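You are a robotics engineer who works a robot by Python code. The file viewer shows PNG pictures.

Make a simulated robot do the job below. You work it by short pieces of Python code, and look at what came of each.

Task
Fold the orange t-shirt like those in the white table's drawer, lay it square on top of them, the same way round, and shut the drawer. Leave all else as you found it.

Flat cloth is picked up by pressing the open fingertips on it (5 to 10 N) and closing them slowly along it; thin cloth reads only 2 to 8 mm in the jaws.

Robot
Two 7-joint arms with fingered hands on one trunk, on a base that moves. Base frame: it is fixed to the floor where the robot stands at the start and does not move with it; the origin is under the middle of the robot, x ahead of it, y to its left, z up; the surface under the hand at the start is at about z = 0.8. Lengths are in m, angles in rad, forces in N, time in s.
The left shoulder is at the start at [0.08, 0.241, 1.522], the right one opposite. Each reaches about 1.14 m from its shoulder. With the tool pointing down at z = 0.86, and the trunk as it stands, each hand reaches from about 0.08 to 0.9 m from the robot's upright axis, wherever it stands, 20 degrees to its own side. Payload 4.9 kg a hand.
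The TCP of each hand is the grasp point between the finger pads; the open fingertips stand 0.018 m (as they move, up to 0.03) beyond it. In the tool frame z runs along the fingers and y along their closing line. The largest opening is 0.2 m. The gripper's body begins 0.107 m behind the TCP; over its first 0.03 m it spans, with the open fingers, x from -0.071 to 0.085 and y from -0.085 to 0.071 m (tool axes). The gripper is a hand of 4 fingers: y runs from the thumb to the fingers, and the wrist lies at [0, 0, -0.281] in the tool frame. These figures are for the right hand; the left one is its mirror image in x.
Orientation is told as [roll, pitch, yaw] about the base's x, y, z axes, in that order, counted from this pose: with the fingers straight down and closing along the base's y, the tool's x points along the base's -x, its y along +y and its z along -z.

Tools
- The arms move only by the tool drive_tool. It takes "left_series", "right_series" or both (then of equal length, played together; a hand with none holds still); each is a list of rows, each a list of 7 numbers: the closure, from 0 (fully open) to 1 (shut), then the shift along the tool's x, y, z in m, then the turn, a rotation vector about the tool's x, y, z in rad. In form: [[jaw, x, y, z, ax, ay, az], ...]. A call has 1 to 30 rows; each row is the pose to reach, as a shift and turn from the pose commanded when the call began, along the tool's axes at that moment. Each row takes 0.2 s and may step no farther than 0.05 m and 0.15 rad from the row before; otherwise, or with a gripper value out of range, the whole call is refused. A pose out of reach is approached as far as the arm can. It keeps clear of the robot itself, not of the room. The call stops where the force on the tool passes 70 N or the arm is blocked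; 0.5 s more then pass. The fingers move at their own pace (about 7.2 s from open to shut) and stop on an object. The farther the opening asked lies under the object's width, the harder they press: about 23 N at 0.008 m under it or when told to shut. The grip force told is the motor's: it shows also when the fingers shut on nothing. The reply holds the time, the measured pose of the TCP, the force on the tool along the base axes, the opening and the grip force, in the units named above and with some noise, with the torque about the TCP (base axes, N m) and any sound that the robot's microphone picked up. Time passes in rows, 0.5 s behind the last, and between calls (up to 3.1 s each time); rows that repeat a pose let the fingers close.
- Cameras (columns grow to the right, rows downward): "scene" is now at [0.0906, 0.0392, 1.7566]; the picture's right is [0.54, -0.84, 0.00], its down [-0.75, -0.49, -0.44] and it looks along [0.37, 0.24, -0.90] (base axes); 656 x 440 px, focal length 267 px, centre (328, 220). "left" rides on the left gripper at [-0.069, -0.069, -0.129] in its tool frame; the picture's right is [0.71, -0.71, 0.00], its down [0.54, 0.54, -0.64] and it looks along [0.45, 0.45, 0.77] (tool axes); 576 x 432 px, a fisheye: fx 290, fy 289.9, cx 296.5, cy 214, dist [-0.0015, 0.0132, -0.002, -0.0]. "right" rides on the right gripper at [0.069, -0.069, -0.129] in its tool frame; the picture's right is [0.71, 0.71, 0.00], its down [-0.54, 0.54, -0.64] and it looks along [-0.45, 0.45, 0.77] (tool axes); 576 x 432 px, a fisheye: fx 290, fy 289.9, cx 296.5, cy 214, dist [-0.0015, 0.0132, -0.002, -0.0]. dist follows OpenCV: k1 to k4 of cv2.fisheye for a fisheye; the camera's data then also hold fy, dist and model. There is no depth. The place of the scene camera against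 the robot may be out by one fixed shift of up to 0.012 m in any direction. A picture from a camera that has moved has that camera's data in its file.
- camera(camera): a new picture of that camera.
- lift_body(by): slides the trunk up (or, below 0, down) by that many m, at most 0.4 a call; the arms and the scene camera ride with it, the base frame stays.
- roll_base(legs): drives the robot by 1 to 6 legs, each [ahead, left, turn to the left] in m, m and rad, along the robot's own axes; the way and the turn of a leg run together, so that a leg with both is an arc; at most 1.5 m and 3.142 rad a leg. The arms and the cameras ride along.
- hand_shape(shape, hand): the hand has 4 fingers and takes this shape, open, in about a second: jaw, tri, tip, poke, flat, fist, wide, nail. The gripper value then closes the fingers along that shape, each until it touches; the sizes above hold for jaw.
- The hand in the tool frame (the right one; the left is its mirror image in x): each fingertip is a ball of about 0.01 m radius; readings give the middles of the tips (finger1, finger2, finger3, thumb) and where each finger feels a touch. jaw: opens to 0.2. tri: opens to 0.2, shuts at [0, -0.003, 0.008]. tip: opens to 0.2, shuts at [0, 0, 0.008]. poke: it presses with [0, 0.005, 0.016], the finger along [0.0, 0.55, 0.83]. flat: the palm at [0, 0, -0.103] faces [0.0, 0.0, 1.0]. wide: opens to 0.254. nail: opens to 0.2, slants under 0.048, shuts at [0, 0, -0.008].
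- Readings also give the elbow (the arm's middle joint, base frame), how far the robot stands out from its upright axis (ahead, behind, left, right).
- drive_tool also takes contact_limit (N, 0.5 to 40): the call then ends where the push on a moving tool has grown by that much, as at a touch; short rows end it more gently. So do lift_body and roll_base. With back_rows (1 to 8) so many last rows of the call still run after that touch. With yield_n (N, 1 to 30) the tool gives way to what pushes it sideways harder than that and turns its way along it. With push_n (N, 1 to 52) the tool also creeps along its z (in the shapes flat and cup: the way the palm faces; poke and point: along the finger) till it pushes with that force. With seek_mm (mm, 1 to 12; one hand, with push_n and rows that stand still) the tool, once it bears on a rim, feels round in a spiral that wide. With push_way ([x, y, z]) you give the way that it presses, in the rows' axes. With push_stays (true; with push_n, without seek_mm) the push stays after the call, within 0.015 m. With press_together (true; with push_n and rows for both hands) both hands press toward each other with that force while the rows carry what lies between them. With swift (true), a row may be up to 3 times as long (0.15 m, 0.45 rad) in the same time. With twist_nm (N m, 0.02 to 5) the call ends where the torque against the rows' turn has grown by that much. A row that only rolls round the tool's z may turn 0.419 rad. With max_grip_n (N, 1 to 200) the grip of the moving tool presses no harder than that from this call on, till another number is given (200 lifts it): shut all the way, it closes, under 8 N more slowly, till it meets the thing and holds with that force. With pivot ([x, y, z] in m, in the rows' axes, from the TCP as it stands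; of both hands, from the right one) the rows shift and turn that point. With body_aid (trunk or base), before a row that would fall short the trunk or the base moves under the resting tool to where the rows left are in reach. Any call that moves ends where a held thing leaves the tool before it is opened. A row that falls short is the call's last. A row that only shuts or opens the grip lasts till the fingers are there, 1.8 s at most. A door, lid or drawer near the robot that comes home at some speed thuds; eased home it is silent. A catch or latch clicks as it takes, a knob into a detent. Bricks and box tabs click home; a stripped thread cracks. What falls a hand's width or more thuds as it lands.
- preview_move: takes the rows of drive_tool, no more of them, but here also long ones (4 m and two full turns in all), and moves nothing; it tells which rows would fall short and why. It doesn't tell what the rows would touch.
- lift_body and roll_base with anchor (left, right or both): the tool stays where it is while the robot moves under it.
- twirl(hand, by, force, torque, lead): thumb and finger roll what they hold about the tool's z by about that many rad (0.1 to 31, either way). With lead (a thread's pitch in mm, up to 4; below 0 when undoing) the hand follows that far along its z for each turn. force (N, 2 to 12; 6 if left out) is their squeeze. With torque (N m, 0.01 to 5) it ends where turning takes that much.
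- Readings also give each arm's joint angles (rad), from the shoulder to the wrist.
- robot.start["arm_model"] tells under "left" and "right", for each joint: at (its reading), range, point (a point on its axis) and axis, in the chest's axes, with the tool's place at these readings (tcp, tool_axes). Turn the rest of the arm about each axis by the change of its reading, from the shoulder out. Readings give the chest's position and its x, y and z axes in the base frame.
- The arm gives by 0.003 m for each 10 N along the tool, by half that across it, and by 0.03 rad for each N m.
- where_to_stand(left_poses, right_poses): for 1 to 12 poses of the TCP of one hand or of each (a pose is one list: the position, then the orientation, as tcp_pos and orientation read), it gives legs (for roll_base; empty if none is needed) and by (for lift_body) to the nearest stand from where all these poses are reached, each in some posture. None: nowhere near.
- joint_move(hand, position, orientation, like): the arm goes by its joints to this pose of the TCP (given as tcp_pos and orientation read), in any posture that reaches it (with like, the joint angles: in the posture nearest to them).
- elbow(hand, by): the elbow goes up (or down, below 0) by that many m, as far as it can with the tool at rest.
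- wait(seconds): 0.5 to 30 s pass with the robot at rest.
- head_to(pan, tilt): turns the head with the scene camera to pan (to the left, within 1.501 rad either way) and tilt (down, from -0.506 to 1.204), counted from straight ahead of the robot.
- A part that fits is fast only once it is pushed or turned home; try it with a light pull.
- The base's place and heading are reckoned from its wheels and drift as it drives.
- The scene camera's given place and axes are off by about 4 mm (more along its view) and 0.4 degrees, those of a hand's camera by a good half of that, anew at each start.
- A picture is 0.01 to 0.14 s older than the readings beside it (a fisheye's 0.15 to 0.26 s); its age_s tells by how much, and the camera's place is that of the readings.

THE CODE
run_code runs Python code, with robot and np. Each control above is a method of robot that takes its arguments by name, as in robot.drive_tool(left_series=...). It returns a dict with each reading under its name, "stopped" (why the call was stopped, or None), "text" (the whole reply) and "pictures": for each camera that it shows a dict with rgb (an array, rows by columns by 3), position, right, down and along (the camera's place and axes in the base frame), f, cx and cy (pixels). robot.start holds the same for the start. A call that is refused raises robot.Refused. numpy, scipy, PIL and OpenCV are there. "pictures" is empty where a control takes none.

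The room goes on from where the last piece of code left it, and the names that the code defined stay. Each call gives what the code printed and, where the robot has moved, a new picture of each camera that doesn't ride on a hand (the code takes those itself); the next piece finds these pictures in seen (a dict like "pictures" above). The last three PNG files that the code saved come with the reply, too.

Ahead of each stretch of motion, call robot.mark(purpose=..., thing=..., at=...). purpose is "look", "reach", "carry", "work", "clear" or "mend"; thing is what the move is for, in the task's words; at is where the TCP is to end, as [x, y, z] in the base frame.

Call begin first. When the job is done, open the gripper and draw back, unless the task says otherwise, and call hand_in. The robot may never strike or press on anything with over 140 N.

Request:
begin()

```text
The code runs in /workdir/runs/start0.
time_s: 0.0
left_tcp_pos: [0.3346, 0.4842, 0.9249]
left_orientation: [0.0, 0.0, 0.0]
left_wrist_force: [0.0, 0.0, 0.0]
left_wrist_torque: [0.0, 0.0, 0.0]
left_width: 0.2
left_finger_force: 0.0
left_shape: jaw
left_fingertips: [[-0.1095, 0.0004, 0.0076], [-0.0004, 0.1094, 0.0078], [0.1102, 0.0, 0.0078], [-0.0003, -0.1103, 0.0084]]
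left_joint angles: [0.641, -0.192, 0.108, 2.183, 0.023, -1.991, 0.834]
left_elbow: [0.042, 0.218, 1.075]
right_tcp_pos: [0.404, 0.0456, 0.9256]
right_orientation: [0.0, 0.002, 0.0]
right_wrist_force: [0.0, 0.0, 0.0]
right_wrist_torque: [0.0, 0.0, 0.0]
right_width: 0.2
right_finger_force: 0.1
right_shape: jaw
right_fingertips: [[0.109, 0.0004, 0.0076], [-0.0002, 0.1092, 0.0082], [-0.1082, -0.0001, 0.0075], [-0.0001, -0.1098, 0.008]]
right_joint angles: [-0.744, -0.009, 0.017, 2.005, 0.0, -1.995, -0.846]
right_elbow: [0.108, -0.216, 1.074]
trunk travel left (down, up): [-0.54, 0.3]
robot x, y, heading: [-0.0045, 0.001, -0.003]
stands out: [0.52, 0.3, 0.6, 0.35]
chest position: [0.0028, 0.0017, 1.5219]
chest axes: [[1.0, 0.0, -0.0018], [0.0, 1.0, -0.0011], [0.0018, 0.0011, 1.0]]
head pan, tilt: [0.576, 1.108]
at 0 s; pictures: scene
```

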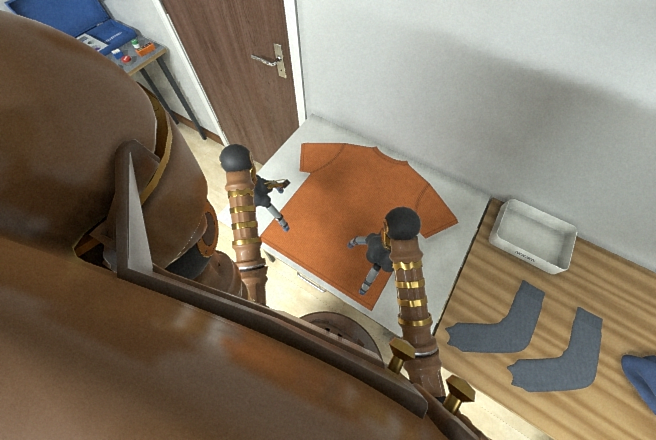

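```python
import numpy as np, cv2, json
from PIL import Image
print(robot.start.keys())
print(robot.start['arm_model'])
print([m for m in dir(robot) if not m.startswith('_')])
def save(p,name,scale=2):
    im=Image.fromarray(p['rgb']); im=im.resize((im.width*scale,im.height*scale),Image.LANCZOS); im.save(name)
P={}
for c in ['scene','left','right']:
    r=robot.camera(camera=c)
    P[c]=r['pictures'][c]
    print({k:v for k,v in P[c].items() if k!='rgb'})
    save(P[c],c+'.png')
```

```text
dict_keys(['stopped', 'text', 'time_s', 'left_tcp_pos', 'left_orientation', 'left_wrist_force', 'left_wrist_torque', 'left_width', 'left_finger_force', 'left_shape', 'left_fingertips', 'left_joint angles', 'left_elbow', 'right_tcp_pos', 'right_orientation', 'right_wrist_force', 'right_wrist_torque', 'right_width', 'right_finger_force', 'right_shape', 'right_fingertips', 'right_joint angles', 'right_elbow', 'trunk travel left (down, up)', 'robot x, y, heading', 'stands out', 'chest position', 'chest axes', 'head pan, tilt', 'pictures', 'arm_model'])
{'left': {'at': [0.64036, -0.19129, 0.10786, 2.18428, 0.02356, -1.9916, 0.83427], 'range': [[-1.8675, 1.8675], [-1.15192, 2.16421], [-2.56563, 2.56563], [0.03491, 2.56563], [-2.86234, 2.86234], [-2.00713, 2.00713], [-3.00197, 3.00197]], 'point': [[0.077, 0.2391, 0.1109], [0.0772, 0.2392, 0.0006], [0.057, 0.2241, -0.1312], [0.0396, 0.2166, -0.4464], [0.1407, 0.3097, -0.4296], [0.33, 0.4816, -0.3138], [0.3303, 0.4817, -0.3838]], 'axis': [[-0.0018, -0.0011, 1.0], [0.5975, -0.8019, 0.0002], [0.1507, 0.1125, 0.9822], [0.6788, -0.7341, -0.0201], [-0.6744, -0.6124, -0.4125], [0.6718, -0.7408, 0.0014], [-0.0042, -0.002, 1.0]], 'slides': [False, False, False, False, False, False, False], 'tcp': [0.3312, 0.4821, -0.5946], 'tool_axes': [[-1.0, -0.0001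, -0.0042], [-0.0001, 1.0, 0.002], [0.0042, 0.002, -1.0]]}, 'right': {'at': [-0.74299, -0.00908, 0.0178, 2.00573, -0.00017, -1.99578, -0.84648], 'range': [[-1.8675, 1.8675], [-1.15192, 2.16421], [-2.56563, 2.56563], [0.03491, 2.56563], [-2.86234, 2.86234], [-2.00713, 2.00713], [-3.00197, 3.00197]], 'point': [[0.077, -0.2428, 0.1103], [0.0772, -0.2427, 0.0], [0.0766, -0.2433, -0.1341], [0.106, -0.2175, -0.4475], [0.2088, -0.1263, -0.4303], [0.3999, 0.0431, -0.3139], [0.4001, 0.0432, -0.3839]], 'axis': [[0.0018, 0.0011, -1.0], [0.6765, -0.7365, 0.0004], [-0.0049, -0.0051, -1.0], [0.6632, -0.7484, 0.0005], [0.6808, 0.6036, 0.4149], [0.6632, -0.7484, 0.0006], [0.0026, 0.0014, -1.0]], 'slides': [False, False, False, False, False, False, False], 'tcp': [0.4006, 0.0435, -0.5946], 'tool_axes': [[-1.0, -0.0008, -0.0026], [-0.0008, 1.0, 0.0014], [0.0026, 0.0014, -1.0]]}}
['Refused', 'start']
{'position': array([0.0906, 0.0392, 1.7566]), 'right': array([ 0.5441, -0.839 ,  0.    ]), 'down': array([-0.7519, -0.4876, -0.4438]), 'along': array([ 0.3723,  0.2415, -0.8961]), 'f': 266.8, 'cx': 328.0, 'cy': 220.0, 'age_s': 0.055}
{'position': array([0.4034, 0.4152, 1.0543]), 'right': array([-7.068e-01, -7.075e-01, -2.000e-04]), 'down': array([-0.542 ,  0.5413,  0.6429]), 'along': array([-0.4547,  0.4544, -0.766 ]), 'f': 290.0, 'cx': 296.5, 'cy': 214.0, 'fy': 289.9, 'dist': array([-0.0015,  0.0132, -0.002 , -0.    ]), 'model': 'fisheye', 'age_s': 0.207}
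{'position': array([ 0.3354, -0.0239,  1.0557]), 'right': array([-7.078e-01,  7.064e-01,  5.000e-04]), 'down': array([0.5419, 0.5426, 0.6418]), 'along': array([ 0.4531,  0.4545, -0.7669]), 'f': 290.0, 'cx': 296.5, 'cy': 214.0, 'fy': 289.9, 'dist': array([-0.0015,  0.0132, -0.002 , -0.    ]), 'model': 'fisheye', 'age_s': 0.222}
at 0 s; pictures: scene.png, left.png, right.png
```

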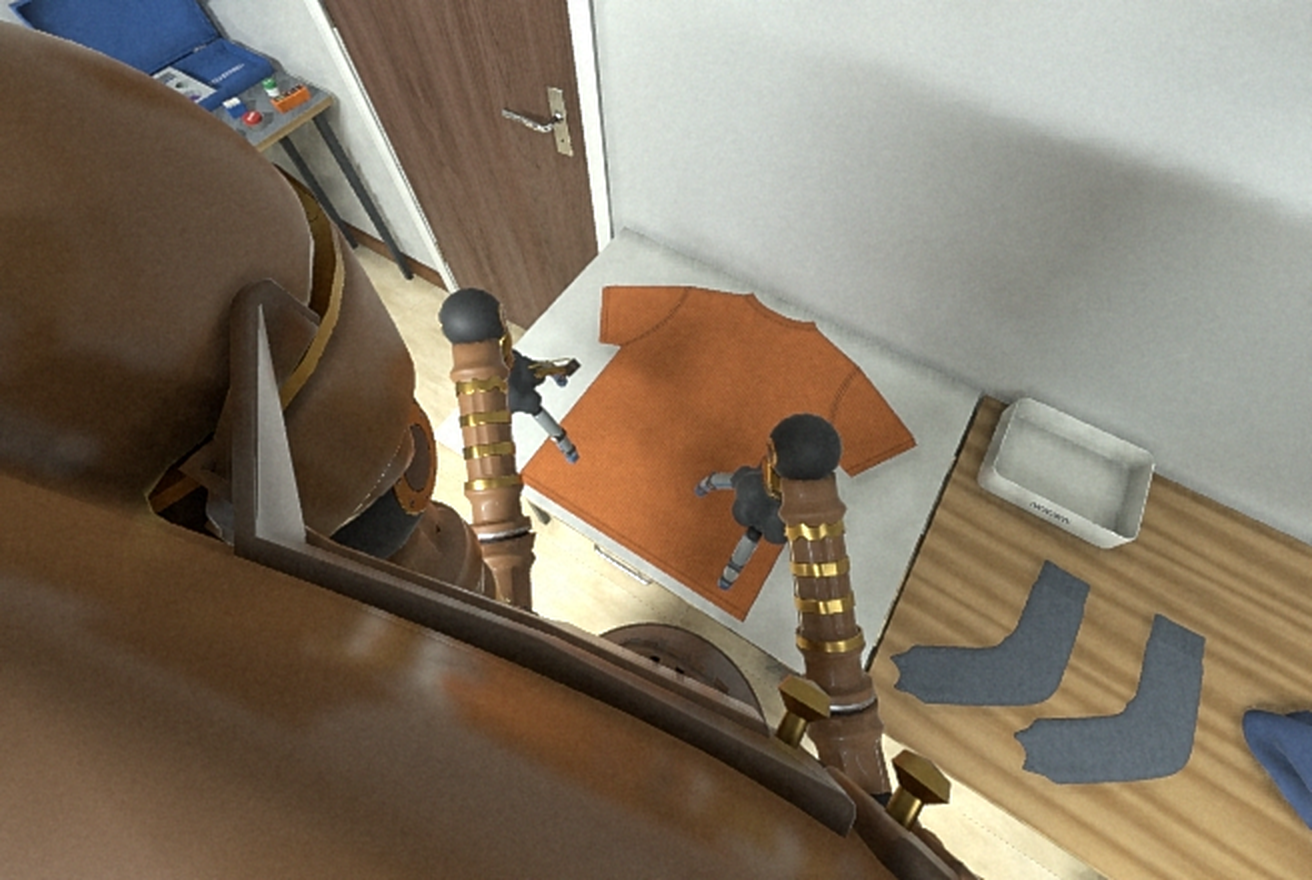

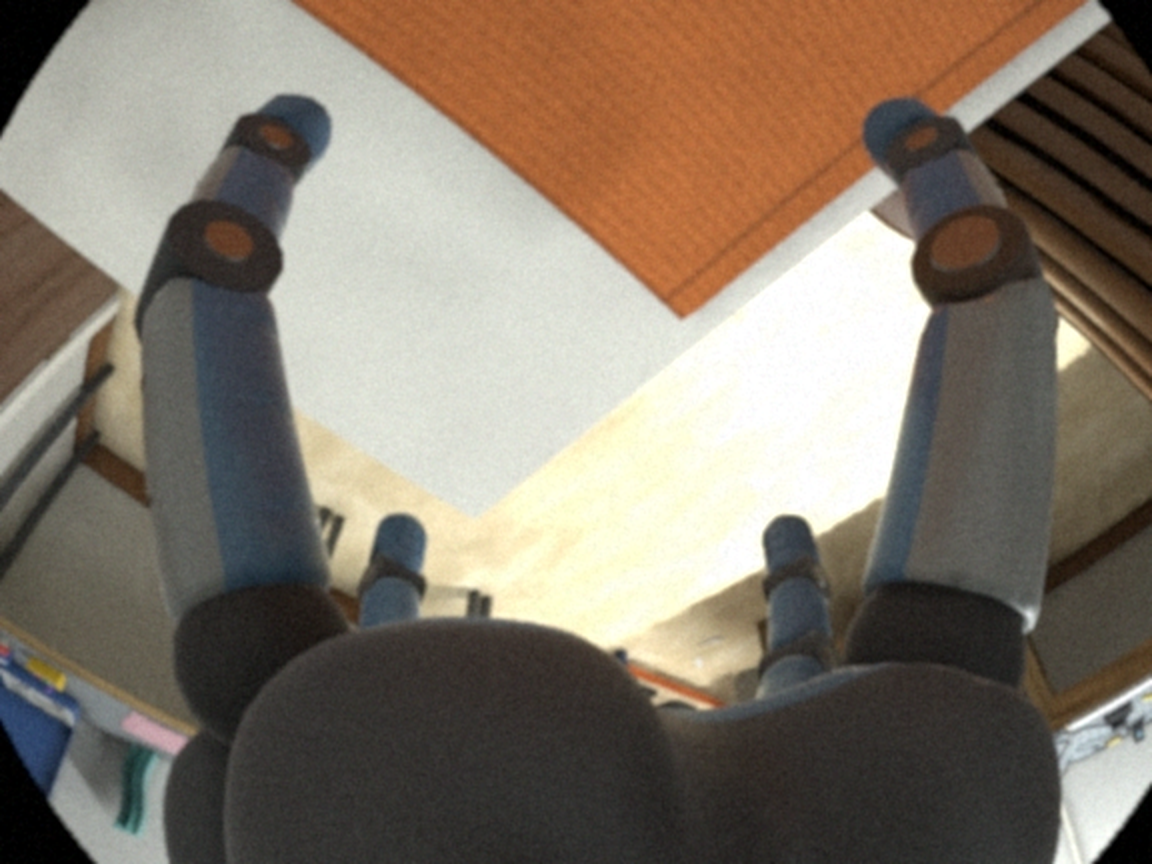

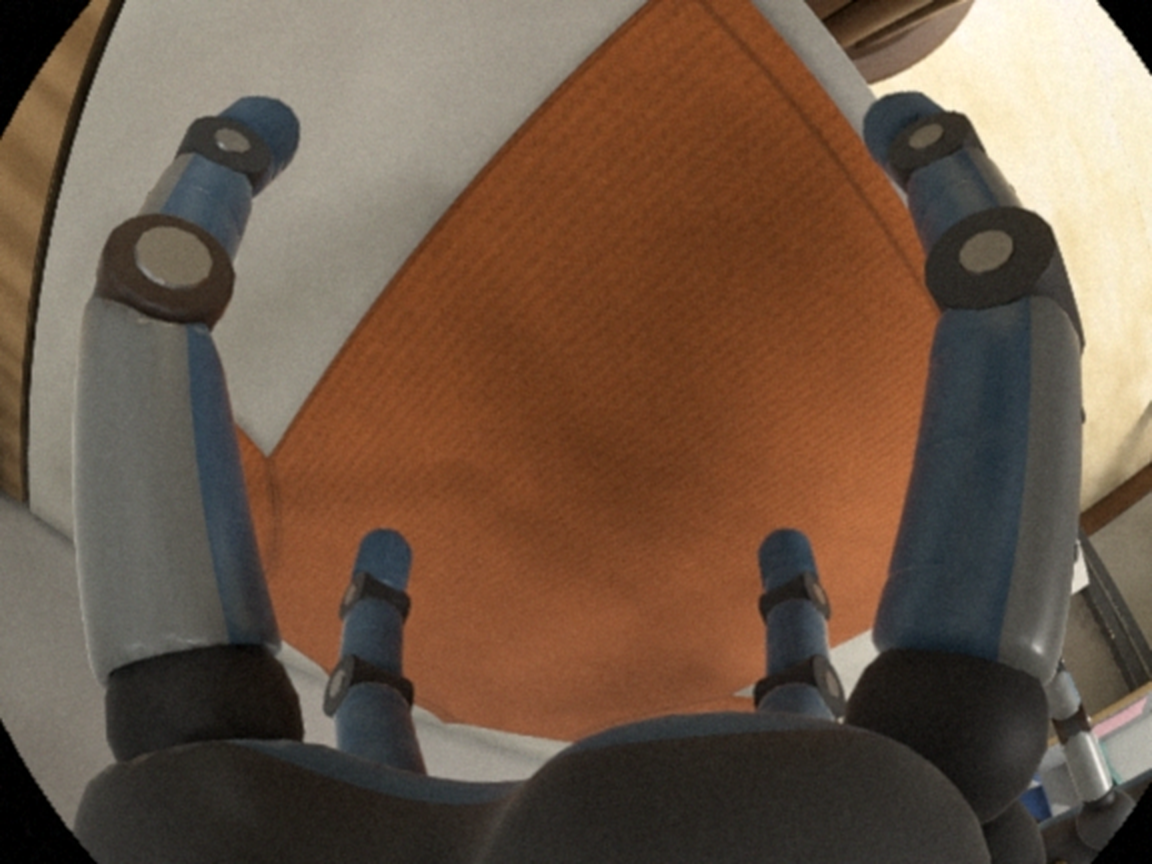

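```python
from scipy.spatial.transform import Rotation as Rot
def ray(p,u,v):
    x=(u-p['cx'])/p['f']; y=(v-p['cy'])/p.get('fy',p['f'])
    if p.get('model')=='fisheye':
        td=np.hypot(x,y); k=p['dist']; t=td
        for _ in range(20):
            t=td/(1+k[0]*t**2+k[1]*t**4+k[2]*t**6+k[3]*t**8)
        s=np.sin(t)/max(td,1e-9); d=np.array([x*s,y*s,np.cos(t)])
    else: d=np.array([x,y,1.]); d/=np.linalg.norm(d)
    return d[0]*np.array(p['right'])+d[1]*np.array(p['down'])+d[2]*np.array(p['along'])
def hit(p,u,v,z):
    d=ray(p,u,v); o=np.array(p['position']); return o+d*(z-o[2])/d[2]
def proj(p,X):
    X=np.asarray(X,float)-np.array(p['position'])
    a=X@np.array(p['right']); b=X@np.array(p['down']); c=X@np.array(p['along'])
    if p.get('model')=='fisheye':
        r=np.hypot(a,b); t=np.arctan2(r,c); k=p['dist']
        td=t*(1+k[0]*t**2+k[1]*t**4+k[2]*t**6+k[3]*t**8); s=td/np.maximum(r,1e-9)
        return np.stack([p['cx']+p['f']*a*s,p['cy']+p['fy']*b*s],-1)
    c=np.where(c>1e-3,c,1e-3)
    return np.stack([p['cx']+p['f']*a/c,p['cy']+p['f']*b/c],-1)
def tri(obs):
    A=np.zeros((3,3)); b=np.zeros(3)
    for p,u,v in obs:
        d=ray(p,u,v); M=np.eye(3)-np.outer(d,d); A+=M; b+=M@np.array(p['position'])
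    X=np.linalg.solve(A,b)
    return X,[np.round(proj(p,X)-[u,v],1) for p,u,v in obs]
def ortho(p,z,xr,yr,res=0.001,name=None,grid=0.05,gain=1.0):
    xs=np.arange(xr[1],xr[0],-res); ys=np.arange(yr[1],yr[0],-res)
    Y,X=np.meshgrid(ys,xs)
    uv=proj(p,np.stack([X,Y,np.full_like(X,z)],-1)).astype(np.float32)
    im=cv2.remap(p['rgb'],uv[...,0],uv[...,1],cv2.INTER_CUBIC)
    im=np.clip(im*gain,0,255).astype(np.uint8)
    raw=im.copy()
    if grid:
        ov=im.copy()
        for x in np.arange(np.ceil(xr[0]/grid)*grid,xr[1],grid):
            r=int(round((xr[1]-x)/res)); cv2.line(ov,(0,r),(im.shape[1],r),(0,255,255),1)
        for y in np.arange(np.ceil(yr[0]/grid)*grid,yr[1],grid):
            c=int(round((yr[1]-y)/res)); cv2.line(ov,(c,0),(c,im.shape[0]),(0,255,255),1)
        im=cv2.addWeighted(ov,0.3,im,0.7,0)
        for x in np.arange(np.ceil(xr[0]/grid)*grid,xr[1],grid):
            r=int(round((xr[1]-x)/res)); cv2.putText(im,'%.2f'%x,(0,r),0,0.4,(0,0,255),1)
        for y in np.arange(np.ceil(yr[0]/grid)*grid,yr[1],grid):
            c=int(round((yr[1]-y)/res)); cv2.putText(im,'%.2f'%y,(c-15,12),0,0.4,(0,0,255),1)
    if name: Image.fromarray(im).save(name)
    return raw
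def crop(p,u0,v0,u1,v1,s,name,gain=1.0):
    im=Image.fromarray(np.clip(p['rgb'][v0:v1,u0:u1]*float(gain),0,255).astype(np.uint8)); im.resize((im.width*s,im.height*s),Image.BICUBIC).save(name)
ortho(P['scene'],0.8,(0.15,1.05),(-0.4,0.8),name='o.png')
crop(P['scene'],200,200,440,360,5,'c.png')
print(tri([(P['scene'],524/2,478/2),(P['left'],682/2,318/2)]))
print(hit(P['left'],682/2,318/2,0.8),hit(P['left'],478/2,516/2,0.8),hit(P['left'],1108/2,22/2,0.8))
print(tri([(P['scene'],853/2,476/2),(P['right'],268/2,458/2)]))
```

```text
(array([0.27815215, 0.47328531, 0.80533436]), [array([-2.1, -0.9]), array([ 4.5, -7.6])])
[0.27190947 0.48340494 0.8       ] [0.25242057 0.67533559 0.8       ] [0.25804585 0.19591162 0.8       ]
(array([ 0.58094611, -0.03481378,  0.87242057]), [array([-6.8, -1.3]), array([-21.6,  -5.4])])
at 0 s; pictures: o.png, c.png
```

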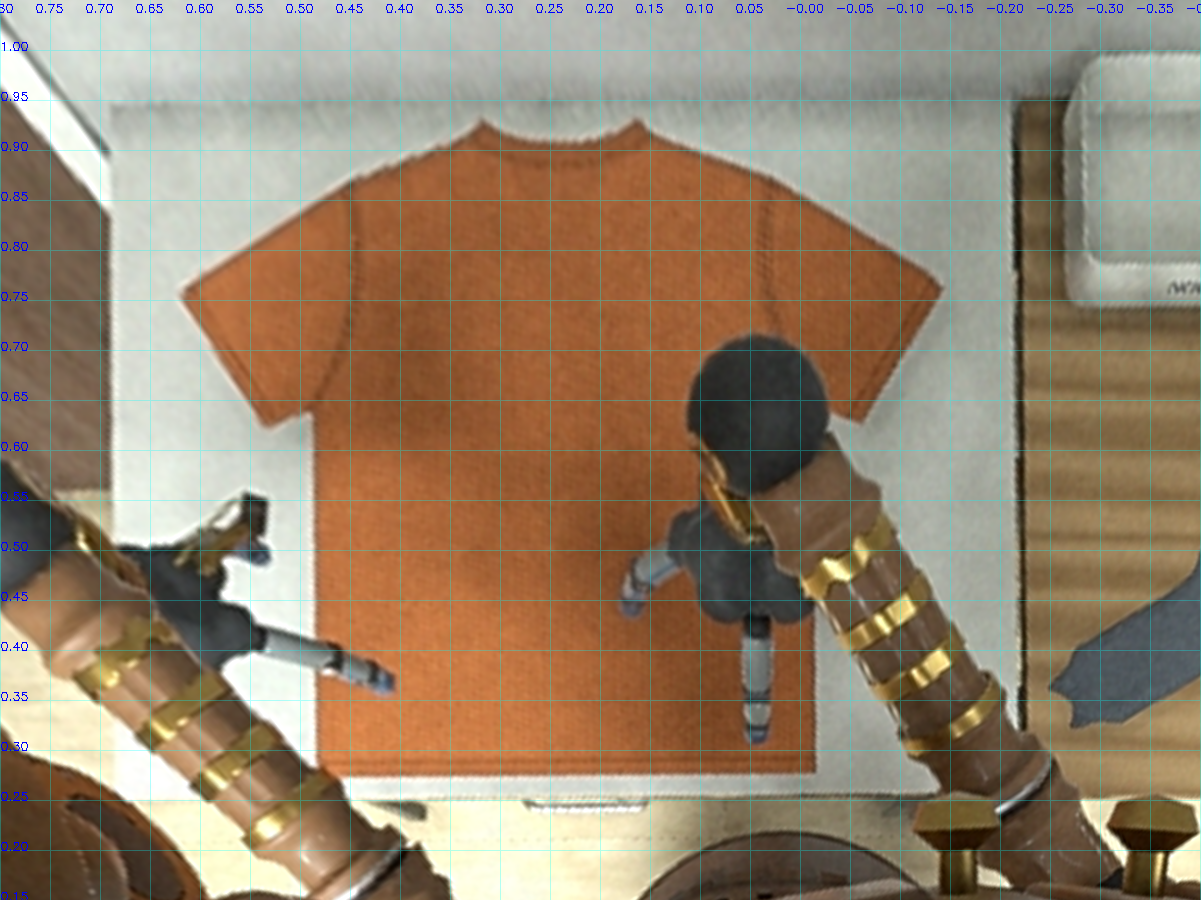

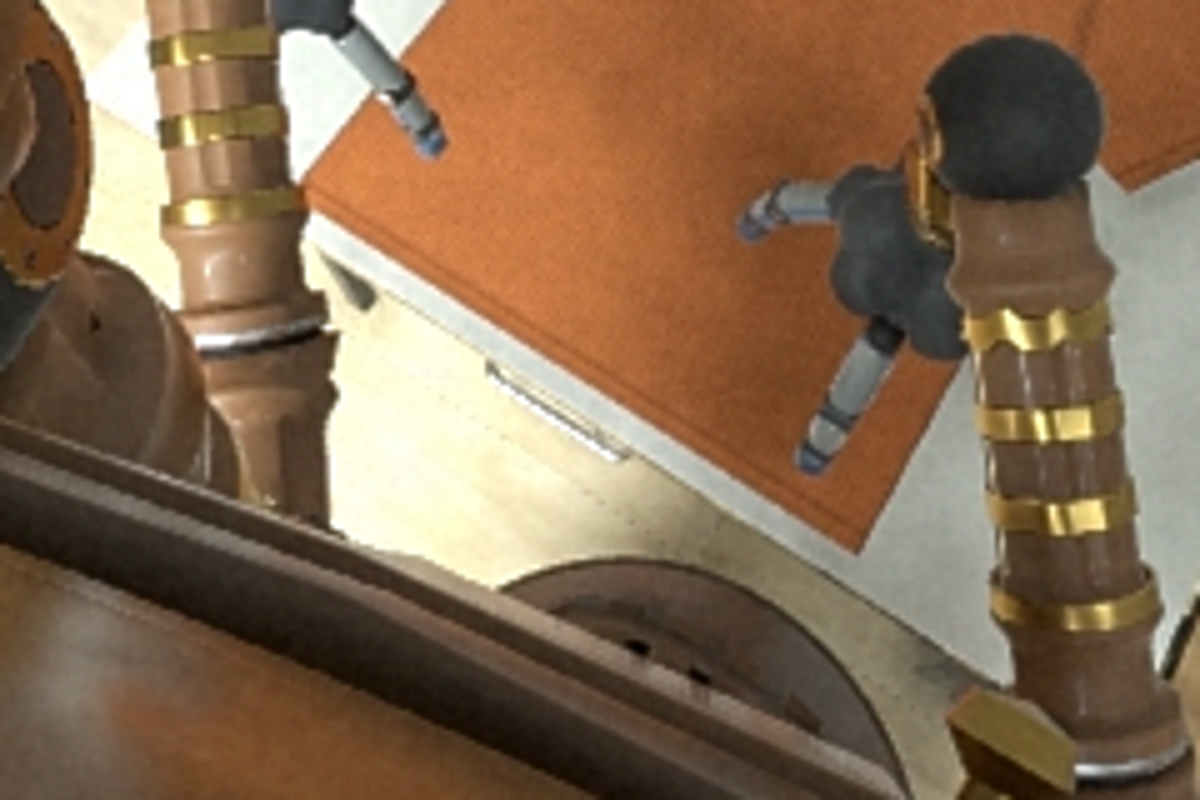

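```python
ortho(P['left'],0.0,(-2.5,1.0),(-1.5,2.5),res=0.004,name='o.png',grid=0.25)
ortho(P['scene'],0.0,(-1.0,1.5),(-1.5,2.5),res=0.004,name='o2.png',grid=0.25)
```

```text
at 0 s; pictures: o.png, o2.png
```

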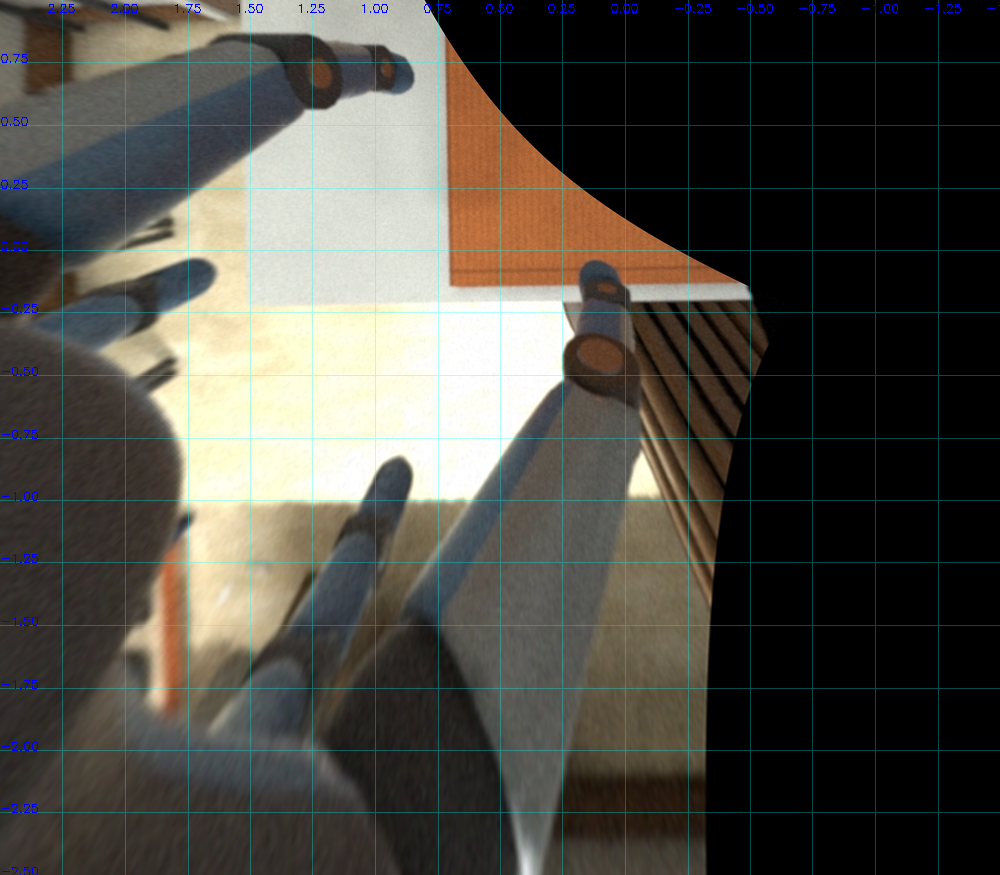

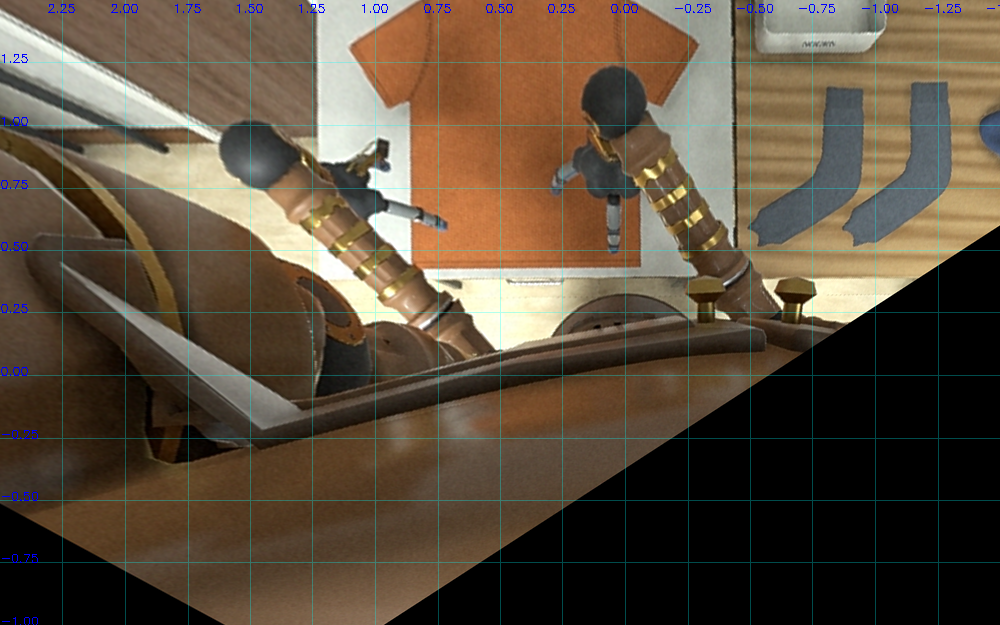

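```python
robot.mark(purpose="reach",thing="white table's drawer",at=[-0.1,0.275,0.925])
r=robot.roll_base(legs=[[-0.5,0.23,0.003]])
r=robot.head_to(pan=0.0,tilt=0.85)
print(r['text'])
P1=robot.camera(camera='scene')['pictures']['scene']; save(P1,'s.png')
```

```text
time_s: 4.7
left_tcp_pos: [-0.1516, 0.7106, 0.9249]
left_orientation: [-0.002, 0.0, 0.0]
left_wrist_force: [0.7, -1.3, 0.6]
left_wrist_torque: [0.18, 0.24, 0.11]
left_width: 0.2
left_finger_force: 0.1
left_shape: jaw
left_fingertips: [[-0.1095, 0.0004, 0.0076], [-0.0004, 0.1094, 0.0078], [0.1102, 0.0, 0.0078], [-0.0003, -0.1103, 0.0084]]
left_joint angles: [0.641, -0.19, 0.106, 2.183, 0.023, -1.993, 0.836]
left_elbow: [-0.445, 0.445, 1.075]
right_tcp_pos: [-0.0823, 0.2721, 0.9257]
right_orientation: [-0.002, 0.002, 0.002]
right_wrist_force: [0.5, 0.7, 0.4]
right_wrist_torque: [-0.13, 0.2, -0.06]
right_width: 0.2
right_finger_force: 0.0
right_shape: jaw
right_fingertips: [[0.109, 0.0004, 0.0076], [-0.0002, 0.1092, 0.0082], [-0.1082, -0.0001, 0.0075], [-0.0001, -0.1098, 0.008]]
right_joint angles: [-0.742, -0.009, 0.017, 2.005, 0.0, -1.997, -0.846]
right_elbow: [-0.378, 0.011, 1.074]
trunk travel left (down, up): [-0.54, 0.3]
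robot x, y, heading: [-0.4851, 0.2263, -0.002]
stands out: [0.52, 0.3, 0.6, 0.35]
chest position: [-0.4836, 0.2282, 1.5219]
chest axes: [[1.0, 0.0006, -0.0019], [-0.0006, 1.0, -0.0011], [0.0019, 0.0011, 1.0]]
head pan, tilt: [0.0, 0.848]
at 5 s; pictures: scene, s.png
```

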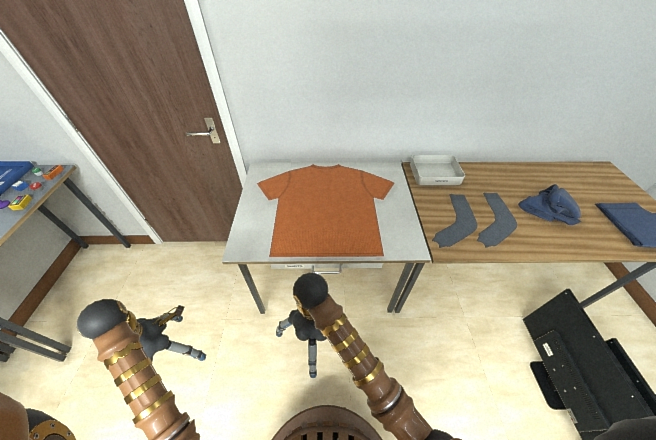

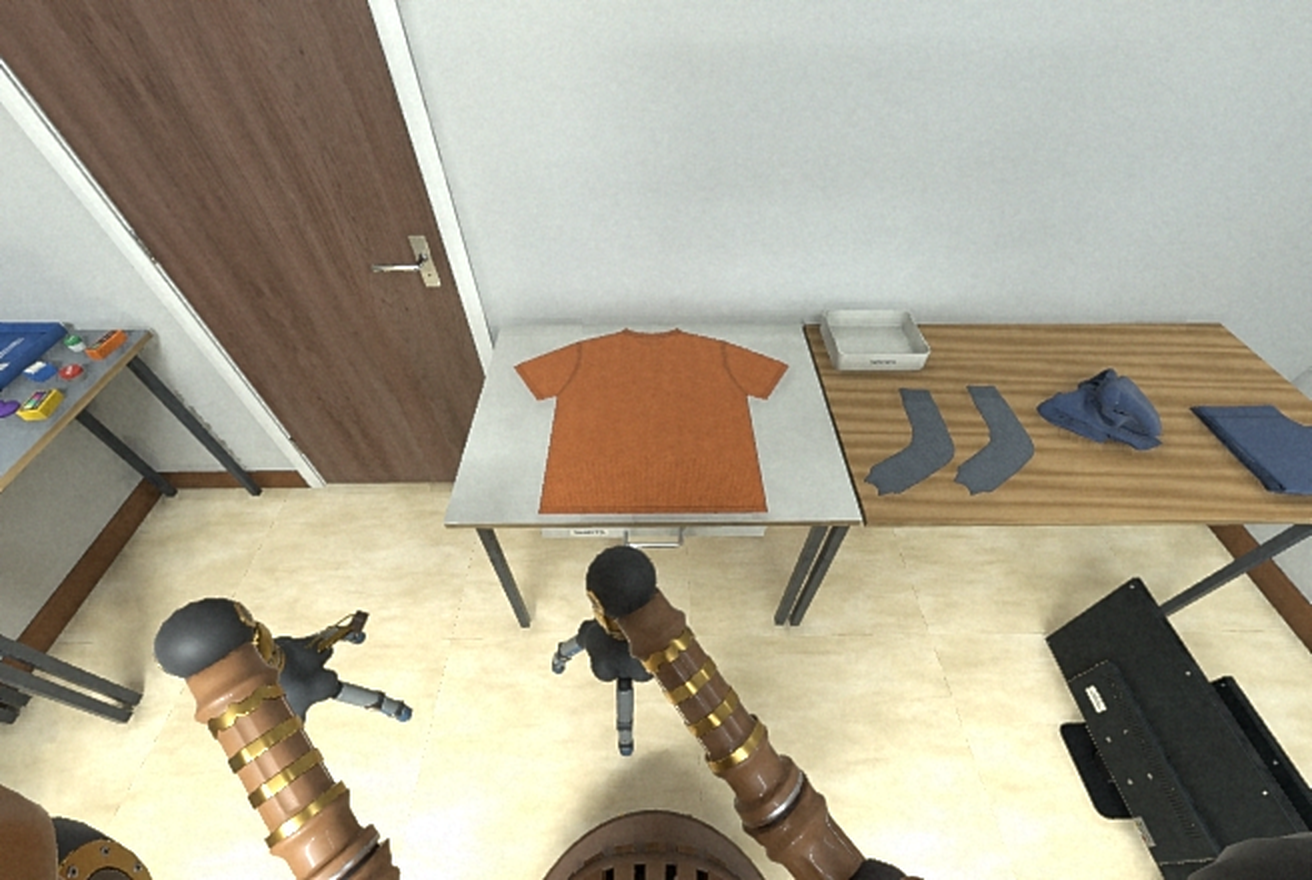

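```python
crop(P1,255,245,405,295,9,'c.png')
crop(P['scene'],285,260,340,300,20,'c2.png')
print({k:v for k,v in P1.items() if k!='rgb'})
ortho(P1,0.8,(0.15,1.05),(-0.4,0.8),name='o.png')
```

```text
{'position': array([-0.3661,  0.2287,  1.7769]), 'right': array([ 9.0e-04, -1.0e+00,  1.1e-03]), 'down': array([-0.7517, -0.0014, -0.6595]), 'along': array([ 6.595e-01, -3.000e-04, -7.517e-01]), 'f': 266.8, 'cx': 328.0, 'cy': 220.0, 'age_s': 0.049}
at 5 s; pictures: c.png, c2.png, o.png
```

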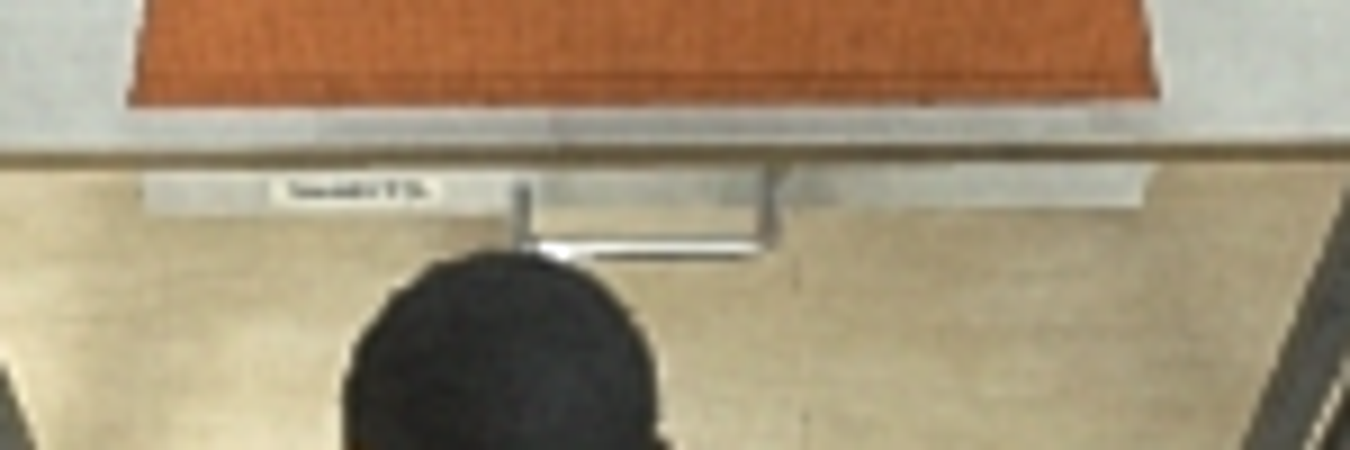

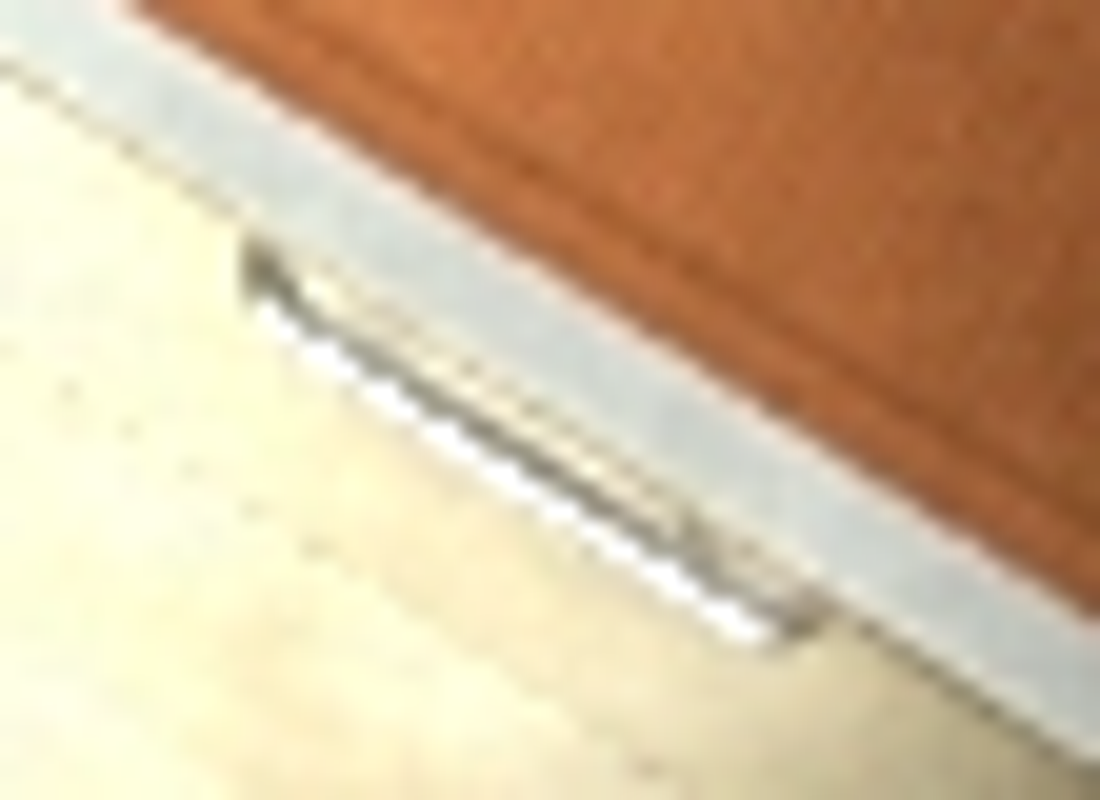

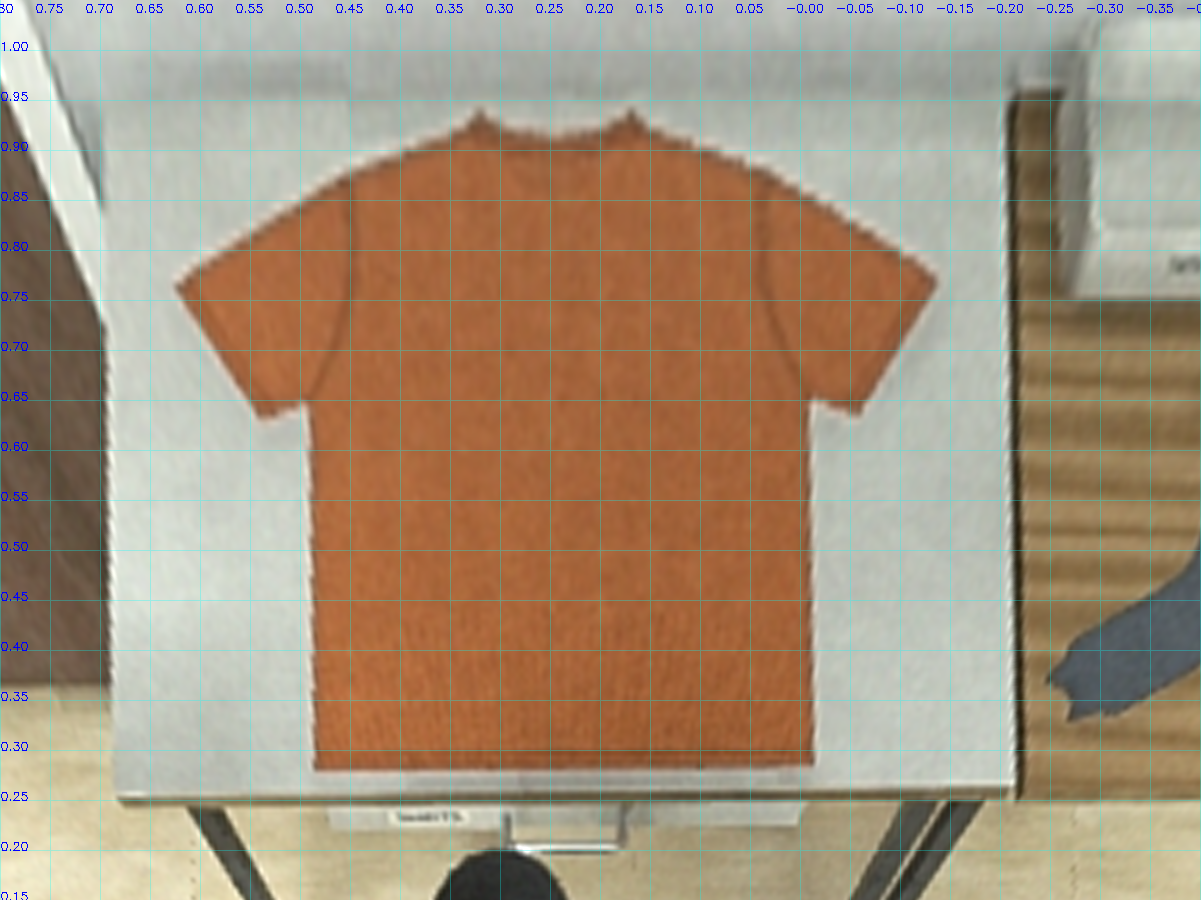

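```python
P0=P['scene']
print(tri([(P1,340.3,272.8),(P0,324.5,291.6)]))
print(tri([(P1,313,272.8),(P0,297.7,274.5)]))
# hem corners
print(tri([(P1,255+1160/9,245+100/9),(P0,200+860/5,200+553/5)]))
print(tri([(P1,255+128/9,245+106/9),(P0,200+303/5,200+198/5)]))
for z in (0.7,0.68,0.66,0.64): print(z,hit(P1,255+143/9,245+213/9,z),hit(P1,255+1143/9,245+207/9,z), hit(P1,255+768/9,245+185/9,z))
```

```text
(array([0.26313467, 0.16916338, 0.6887702 ]), [array([0.4, 0.2]), array([-0.3, -0.4])])
(array([0.25981101, 0.29571544, 0.69474625]), [array([0.3, 0.1]), array([-0.2, -0.2])])
(array([ 0.27934363, -0.01602855,  0.80353443]), [array([0.4, 0.1]), array([-0.4, -0.4])])
(array([0.27963477, 0.47958236, 0.79182898]), [array([1.3, 0.7]), array([-0.9, -1.3])])
0.7 [0.27862042 0.49230211 0.7       ] [ 0.28296943 -0.02247865  0.7       ] [0.29578485 0.17042774 0.7       ]
0.68 [0.29059406 0.49719769 0.68      ] [ 0.29502383 -0.02714349  0.68      ] [0.30807726 0.16934552 0.68      ]
0.66 [0.30256769 0.50209326 0.66      ] [ 0.30707824 -0.03180834  0.66      ] [0.32036967 0.16826329 0.66      ]
0.64 [0.31454133 0.50698883 0.64      ] [ 0.31913264 -0.03647318  0.64      ] [0.33266209 0.16718107 0.64      ]
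at 5 s; pictures: none, as the robot has not moved
```

```python
from scipy.spatial.transform import Slerp
R0=np.diag([-1.,1,-1])
def o2R(o): return Rot.from_euler('xyz',o).as_matrix()@R0
def R2o(R): return Rot.from_matrix(R@R0.T).as_euler('xyz')
def Rzy(z,y):
    z=np.array(z,float); z/=np.linalg.norm(z); y=np.array(y,float); y-=z*(y@z); y/=np.linalg.norm(y)
    return np.stack([np.cross(y,z),y,z],1)
S={'r':r}
def upd(r): S['r']=r; return r
def pose(h): return np.array(S['r'][h+'_tcp_pos']),o2R(S['r'][h+'_orientation'])
def rows_rel(h,poses,ref=None):
    p0,Rr=ref if ref is not None else pose(h)
    return [[float(j)]+list(map(float,Rr.T@(np.array(p)-p0)))+list(map(float,Rot.from_matrix(Rr.T@R).as_rotvec())) for p,R,j in poses]
def show(r,hs=('left','right')):
    print('t',r['time_s'],'stopped',r['stopped'],'base',r['robot x, y, heading'],'chest',r['chest position'])
    for h in hs:
        print(h,r[h+'_tcp_pos'],r[h+'_orientation'],'F',r[h+'_wrist_force'],'w',r[h+'_width'],'grip',r[h+'_finger_force'],'q',r[h+'_joint angles'],'elb',r[h+'_elbow'])
    known=('time_s','left_tcp','right_tcp','left_ori','right_ori','left_wrist','right_wrist','left_width','right_width','left_finger_f','right_finger_f','left_shape','right_shape','left_fingertips','right_fingertips','left_joint','right_joint','left_elbow','right_elbow','trunk tr','robot x','stands out','chest','head pan')
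    for l in r['text'].split('\n'):
        if not l.startswith(known): print('  |',l)
t=np.radians(15)
for ys in (1,-1):
    Rg=Rzy([np.cos(t),0,-np.sin(t)],[0,0,ys])
    o=list(R2o(Rg))
    print(ys,o)
    for pull in (0.3,0.4):
        w=robot.where_to_stand(right_poses=[[0.27,0.233,0.69]+o,[0.27-pull,0.233,0.69]+o]); print(pull,w['text'] if isinstance(w,dict) else w)
    print(robot.preview_move(right_series=rows_rel('right',[([0.15,0.233,0.72],Rg,0.7),([0.27,0.233,0.69],Rg,0.7),([0.1,0.233,0.69],Rg,0.7),([0.0,0.233,0.69],Rg,0.7),([-0.1,0.233,0.69],Rg,0.7)]))['text'])
```

```text
1 [np.float64(1.3089969389957472), np.float64(0.0), np.float64(-1.5707963267948966)]
0.3 legs: [[0.075, 0.0, 0.0]]
by: -0.2
0.4 legs: [[0.0, 0.075, 0.0]]
by: -0.3
right hand would fall short: row 2, 3 (row 2: the arm is stretched; short by 0.048 m and 0.0 rad; another posture of the arm reaches the last pose; with body_aid the robot looks for a place from which the rows are in reach)
right fingertips at the last pose, as now bent (base frame): [[-0.092, 0.341, 0.688], [-0.064, 0.232, 0.794], [-0.093, 0.123, 0.688], [-0.121, 0.232, 0.582]]
-1 [np.float64(-1.3089969389957474), np.float64(0.0), np.float64(1.5707963267948966)]
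0.3 legs: []
by: -0.3
0.4 legs: []
by: -0.3
right hand would fall short: row 2, 3 (row 2: the arm is stretched; short by 0.048 m and 0.0 rad; another posture of the arm reaches the last pose; with body_aid the robot looks for a place from which the rows are in reach)
right fingertips at the last pose, as now bent (base frame): [[-0.093, 0.123, 0.688], [-0.121, 0.232, 0.583], [-0.092, 0.341, 0.689], [-0.064, 0.232, 0.795]]
at 5 s; pictures: scene
```

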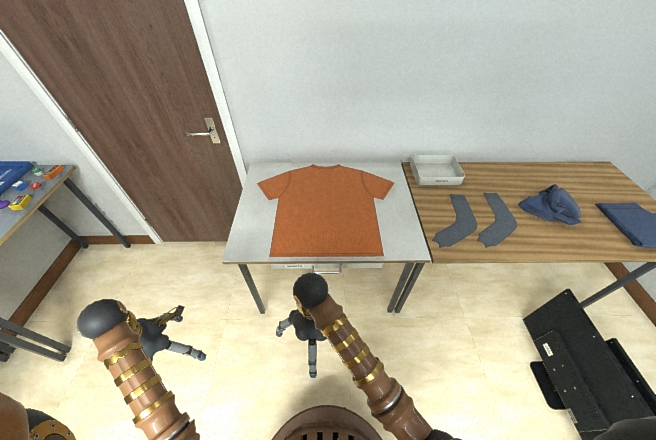

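```python
robot.mark(purpose="reach",thing="drawer handle",at=[0.27,0.233,0.69])
r=upd(robot.lift_body(by=-0.3))
r=upd(robot.hand_shape(shape='tip',hand='right')); show(r); print(r['right_fingertips'], r['stands out'])
P2=robot.camera(camera='scene')['pictures']['scene']; crop(P2,240,180,420,260,7,'c.png')
Rg=Rzy([np.cos(t),0,-np.sin(t)],[0,0,-1])
print(robot.preview_move(right_series=rows_rel('right',[([0.15,0.233,0.72],Rg,0.7),([0.27,0.233,0.69],Rg,0.7),([0.1,0.233,0.69],Rg,0.7),([0.0,0.233,0.69],Rg,0.7),([-0.1,0.233,0.69],Rg,0.7),([-0.15,0.233,0.69],Rg,0.7)]))['text'])
```

```text
t 9.8 stopped None base [-0.4851, 0.2263, -0.002] chest [-0.4842, 0.2279, 1.2221]
left [-0.1521, 0.71, 0.6251] [-0.002, 0.0, 0.0] F [0.6, 0.3, 1.0] w 0.2 grip 0.1 q [0.642, -0.19, 0.105, 2.183, 0.023, -1.993, 0.836] elb [-0.444, 0.444, 0.775]
right [-0.0819, 0.2717, 0.6259] [-0.002, 0.002, 0.002] F [0.3, -0.1, 1.6] w 0.2 grip 0.0 q [-0.733, -0.007, 0.01, 2.004, 0.0, -1.997, -0.848] elb [-0.378, 0.011, 0.775]
[[0.1441, -0.0003, -0.011], [-0.0002, 0.1092, 0.0082], [-0.1444, -0.0001, -0.0111], [-0.0001, -0.1098, 0.008]] [0.56, 0.3, 0.6, 0.35]
every row is in reach
right fingertips at the last pose, as now bent (base frame): [[-0.162, 0.088, 0.693], [-0.171, 0.232, 0.583], [-0.161, 0.376, 0.693], [-0.115, 0.232, 0.794]]
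at 10 s; pictures: scene, c.png
```

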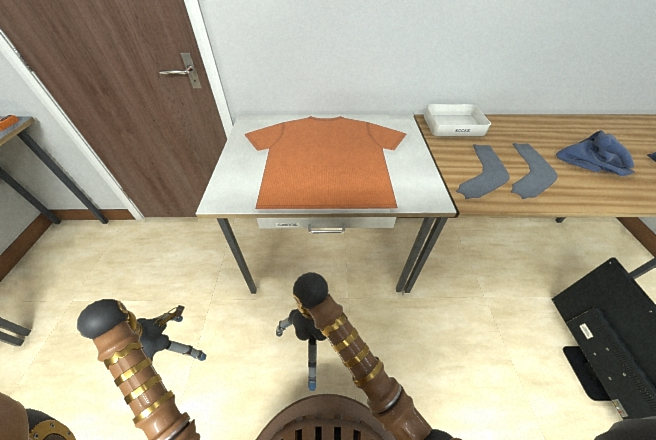

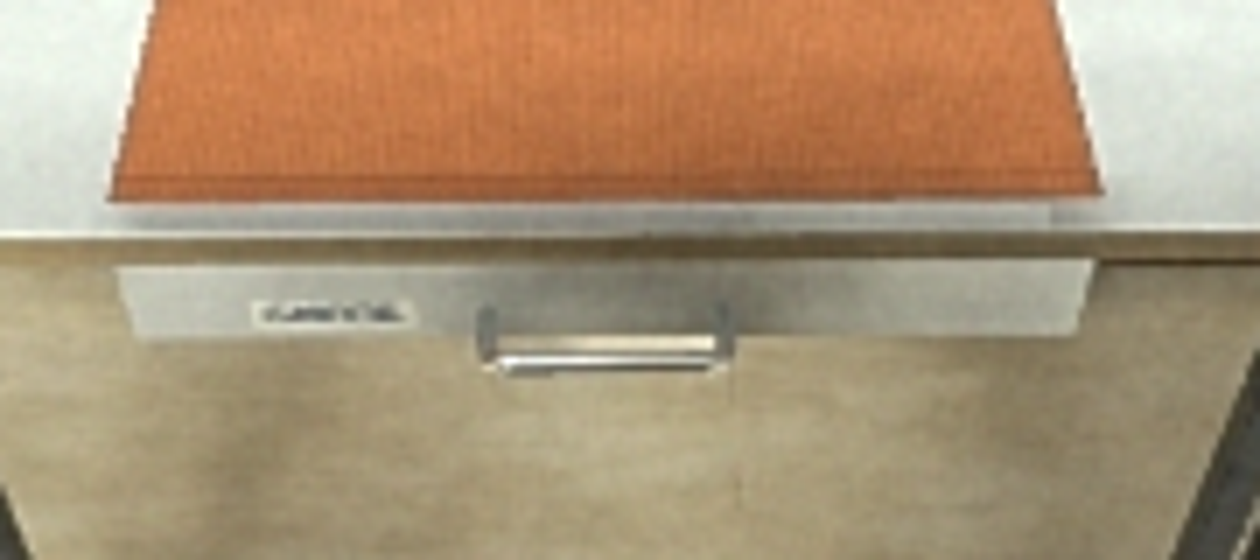

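```python
print(tri([(P1,340.3,272.8),(P0,324.5,291.6),(P2,240+724/7,180+364/7)]))
print(tri([(P1,313,272.8),(P0,297.7,274.5),(P2,240+487/7,180+366/7)]))
print(tri([(P1,255+143/9,245+213/9),(P2,240+138/7,180+339/7)]),tri([(P1,255+1143/9,245+207/9),(P2,240+1076/7,180+334/7)]))
from scipy.interpolate import CubicSpline, PchipInterpolator
def path(wps,step=0.035,rstep=0.12,n=None,ease=True):
    # wps: list of (p,R,jaw); smooth path through them, returns n poses (without the first)
    ps=np.array([w[0] for w in wps],float); Rs=Rot.from_matrix([w[1] for w in wps]); js=np.array([w[2] for w in wps],float)
    d=[max(np.linalg.norm(ps[i+1]-ps[i])/step,(Rs[i].inv()*Rs[i+1]).magnitude()/rstep,1e-3) for i in range(len(ps)-1)]
    s=np.r_[0,np.cumsum(d)]
    if n is None: n=int(np.ceil(s[-1]*(1.12 if ease else 1)))+(1 if ease else 0)
    u=np.arange(1,n+1)/n
    if ease:
        tt=np.linspace(0,1,401); a=min(0.3,2.0/n); v=np.clip(np.minimum(tt,1-tt)/a,0.15,1); c=np.r_[0,np.cumsum((v[1:]+v[:-1])/2)]; u=np.interp(u,tt,c/c[-1])
    u=np.clip(u*s[-1],0,s[-1])
    Pp=PchipInterpolator(s,ps)(u); Rr=Slerp(s,Rs)(u).as_matrix(); J=np.interp(u,s,js)
    return list(zip(Pp,Rr,J))
JAW={'left':0.0,'right':0.0}
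def drive(L=None,R=None,preview=False,**kw):
    n=len(L or R); r=None
    if L and R: assert len(L)==len(R)
    k=int(np.ceil(n/30)); cuts=[round(i*n/k) for i in range(k+1)]
    ref={h:pose(h) for h in ('left','right')}
    for a,b in zip(cuts[:-1],cuts[1:]):
        args={}
        for h,X in (('left',L),('right',R)):
            if X: args[h+'_series']=rows_rel(h,X[a:b],ref[h])
        r=upd(robot.drive_tool(**args,**kw))
        for h,X in (('left',L),('right',R)):
            if X: JAW[h]=X[b-1][2]; ref[h]=(np.array(X[b-1][0]),X[b-1][1])
        if r['stopped']: break
    return r
def here(h,j=None):
    p,R=pose(h); return (p,R,JAW[h] if j is None else j)
def prev(L=None,R=None):
    args={}
    for h,X in (('left',L),('right',R)):
        if X:
            idx=np.unique(np.round(np.linspace(0,len(X)-1,min(30,len(X)))).astype(int))
            args[h+'_series']=rows_rel(h,[X[i] for i in idx])
    return robot.preview_move(**args)['text']
zg=Rg[:,2]; H=np.array([0.261,0.233,0.691])
W=path([here('right',0.7),(H-0.085*zg,Rg,0.7)],rstep=0.11)
print(len(W),prev(R=W))
```

```text
(array([0.26273096, 0.16931151, 0.69061718]), [array([0.4, 0. ]), array([-0.4, -0.4]), array([0.1, 0.1])])
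(array([0.26022468, 0.29638139, 0.69306892]), [array([0.2, 0.2]), array([-0.3, -0.3]), array([ 0.2, -0.1])])
(array([0.29627616, 0.49720398, 0.67093668]), [array([ 0.5, -0. ]), array([-0.6,  0. ])]) (array([ 0.29875791, -0.02876008,  0.673698  ]), [array([0.1, 0. ]), array([-0., -0.])])
21 every row is in reach
right fingertips at the last pose, as now bent (base frame): [[0.167, 0.088, 0.716], [0.158, 0.232, 0.606], [0.168, 0.376, 0.716], [0.214, 0.232, 0.818]]
at 10 s; pictures: scene
```

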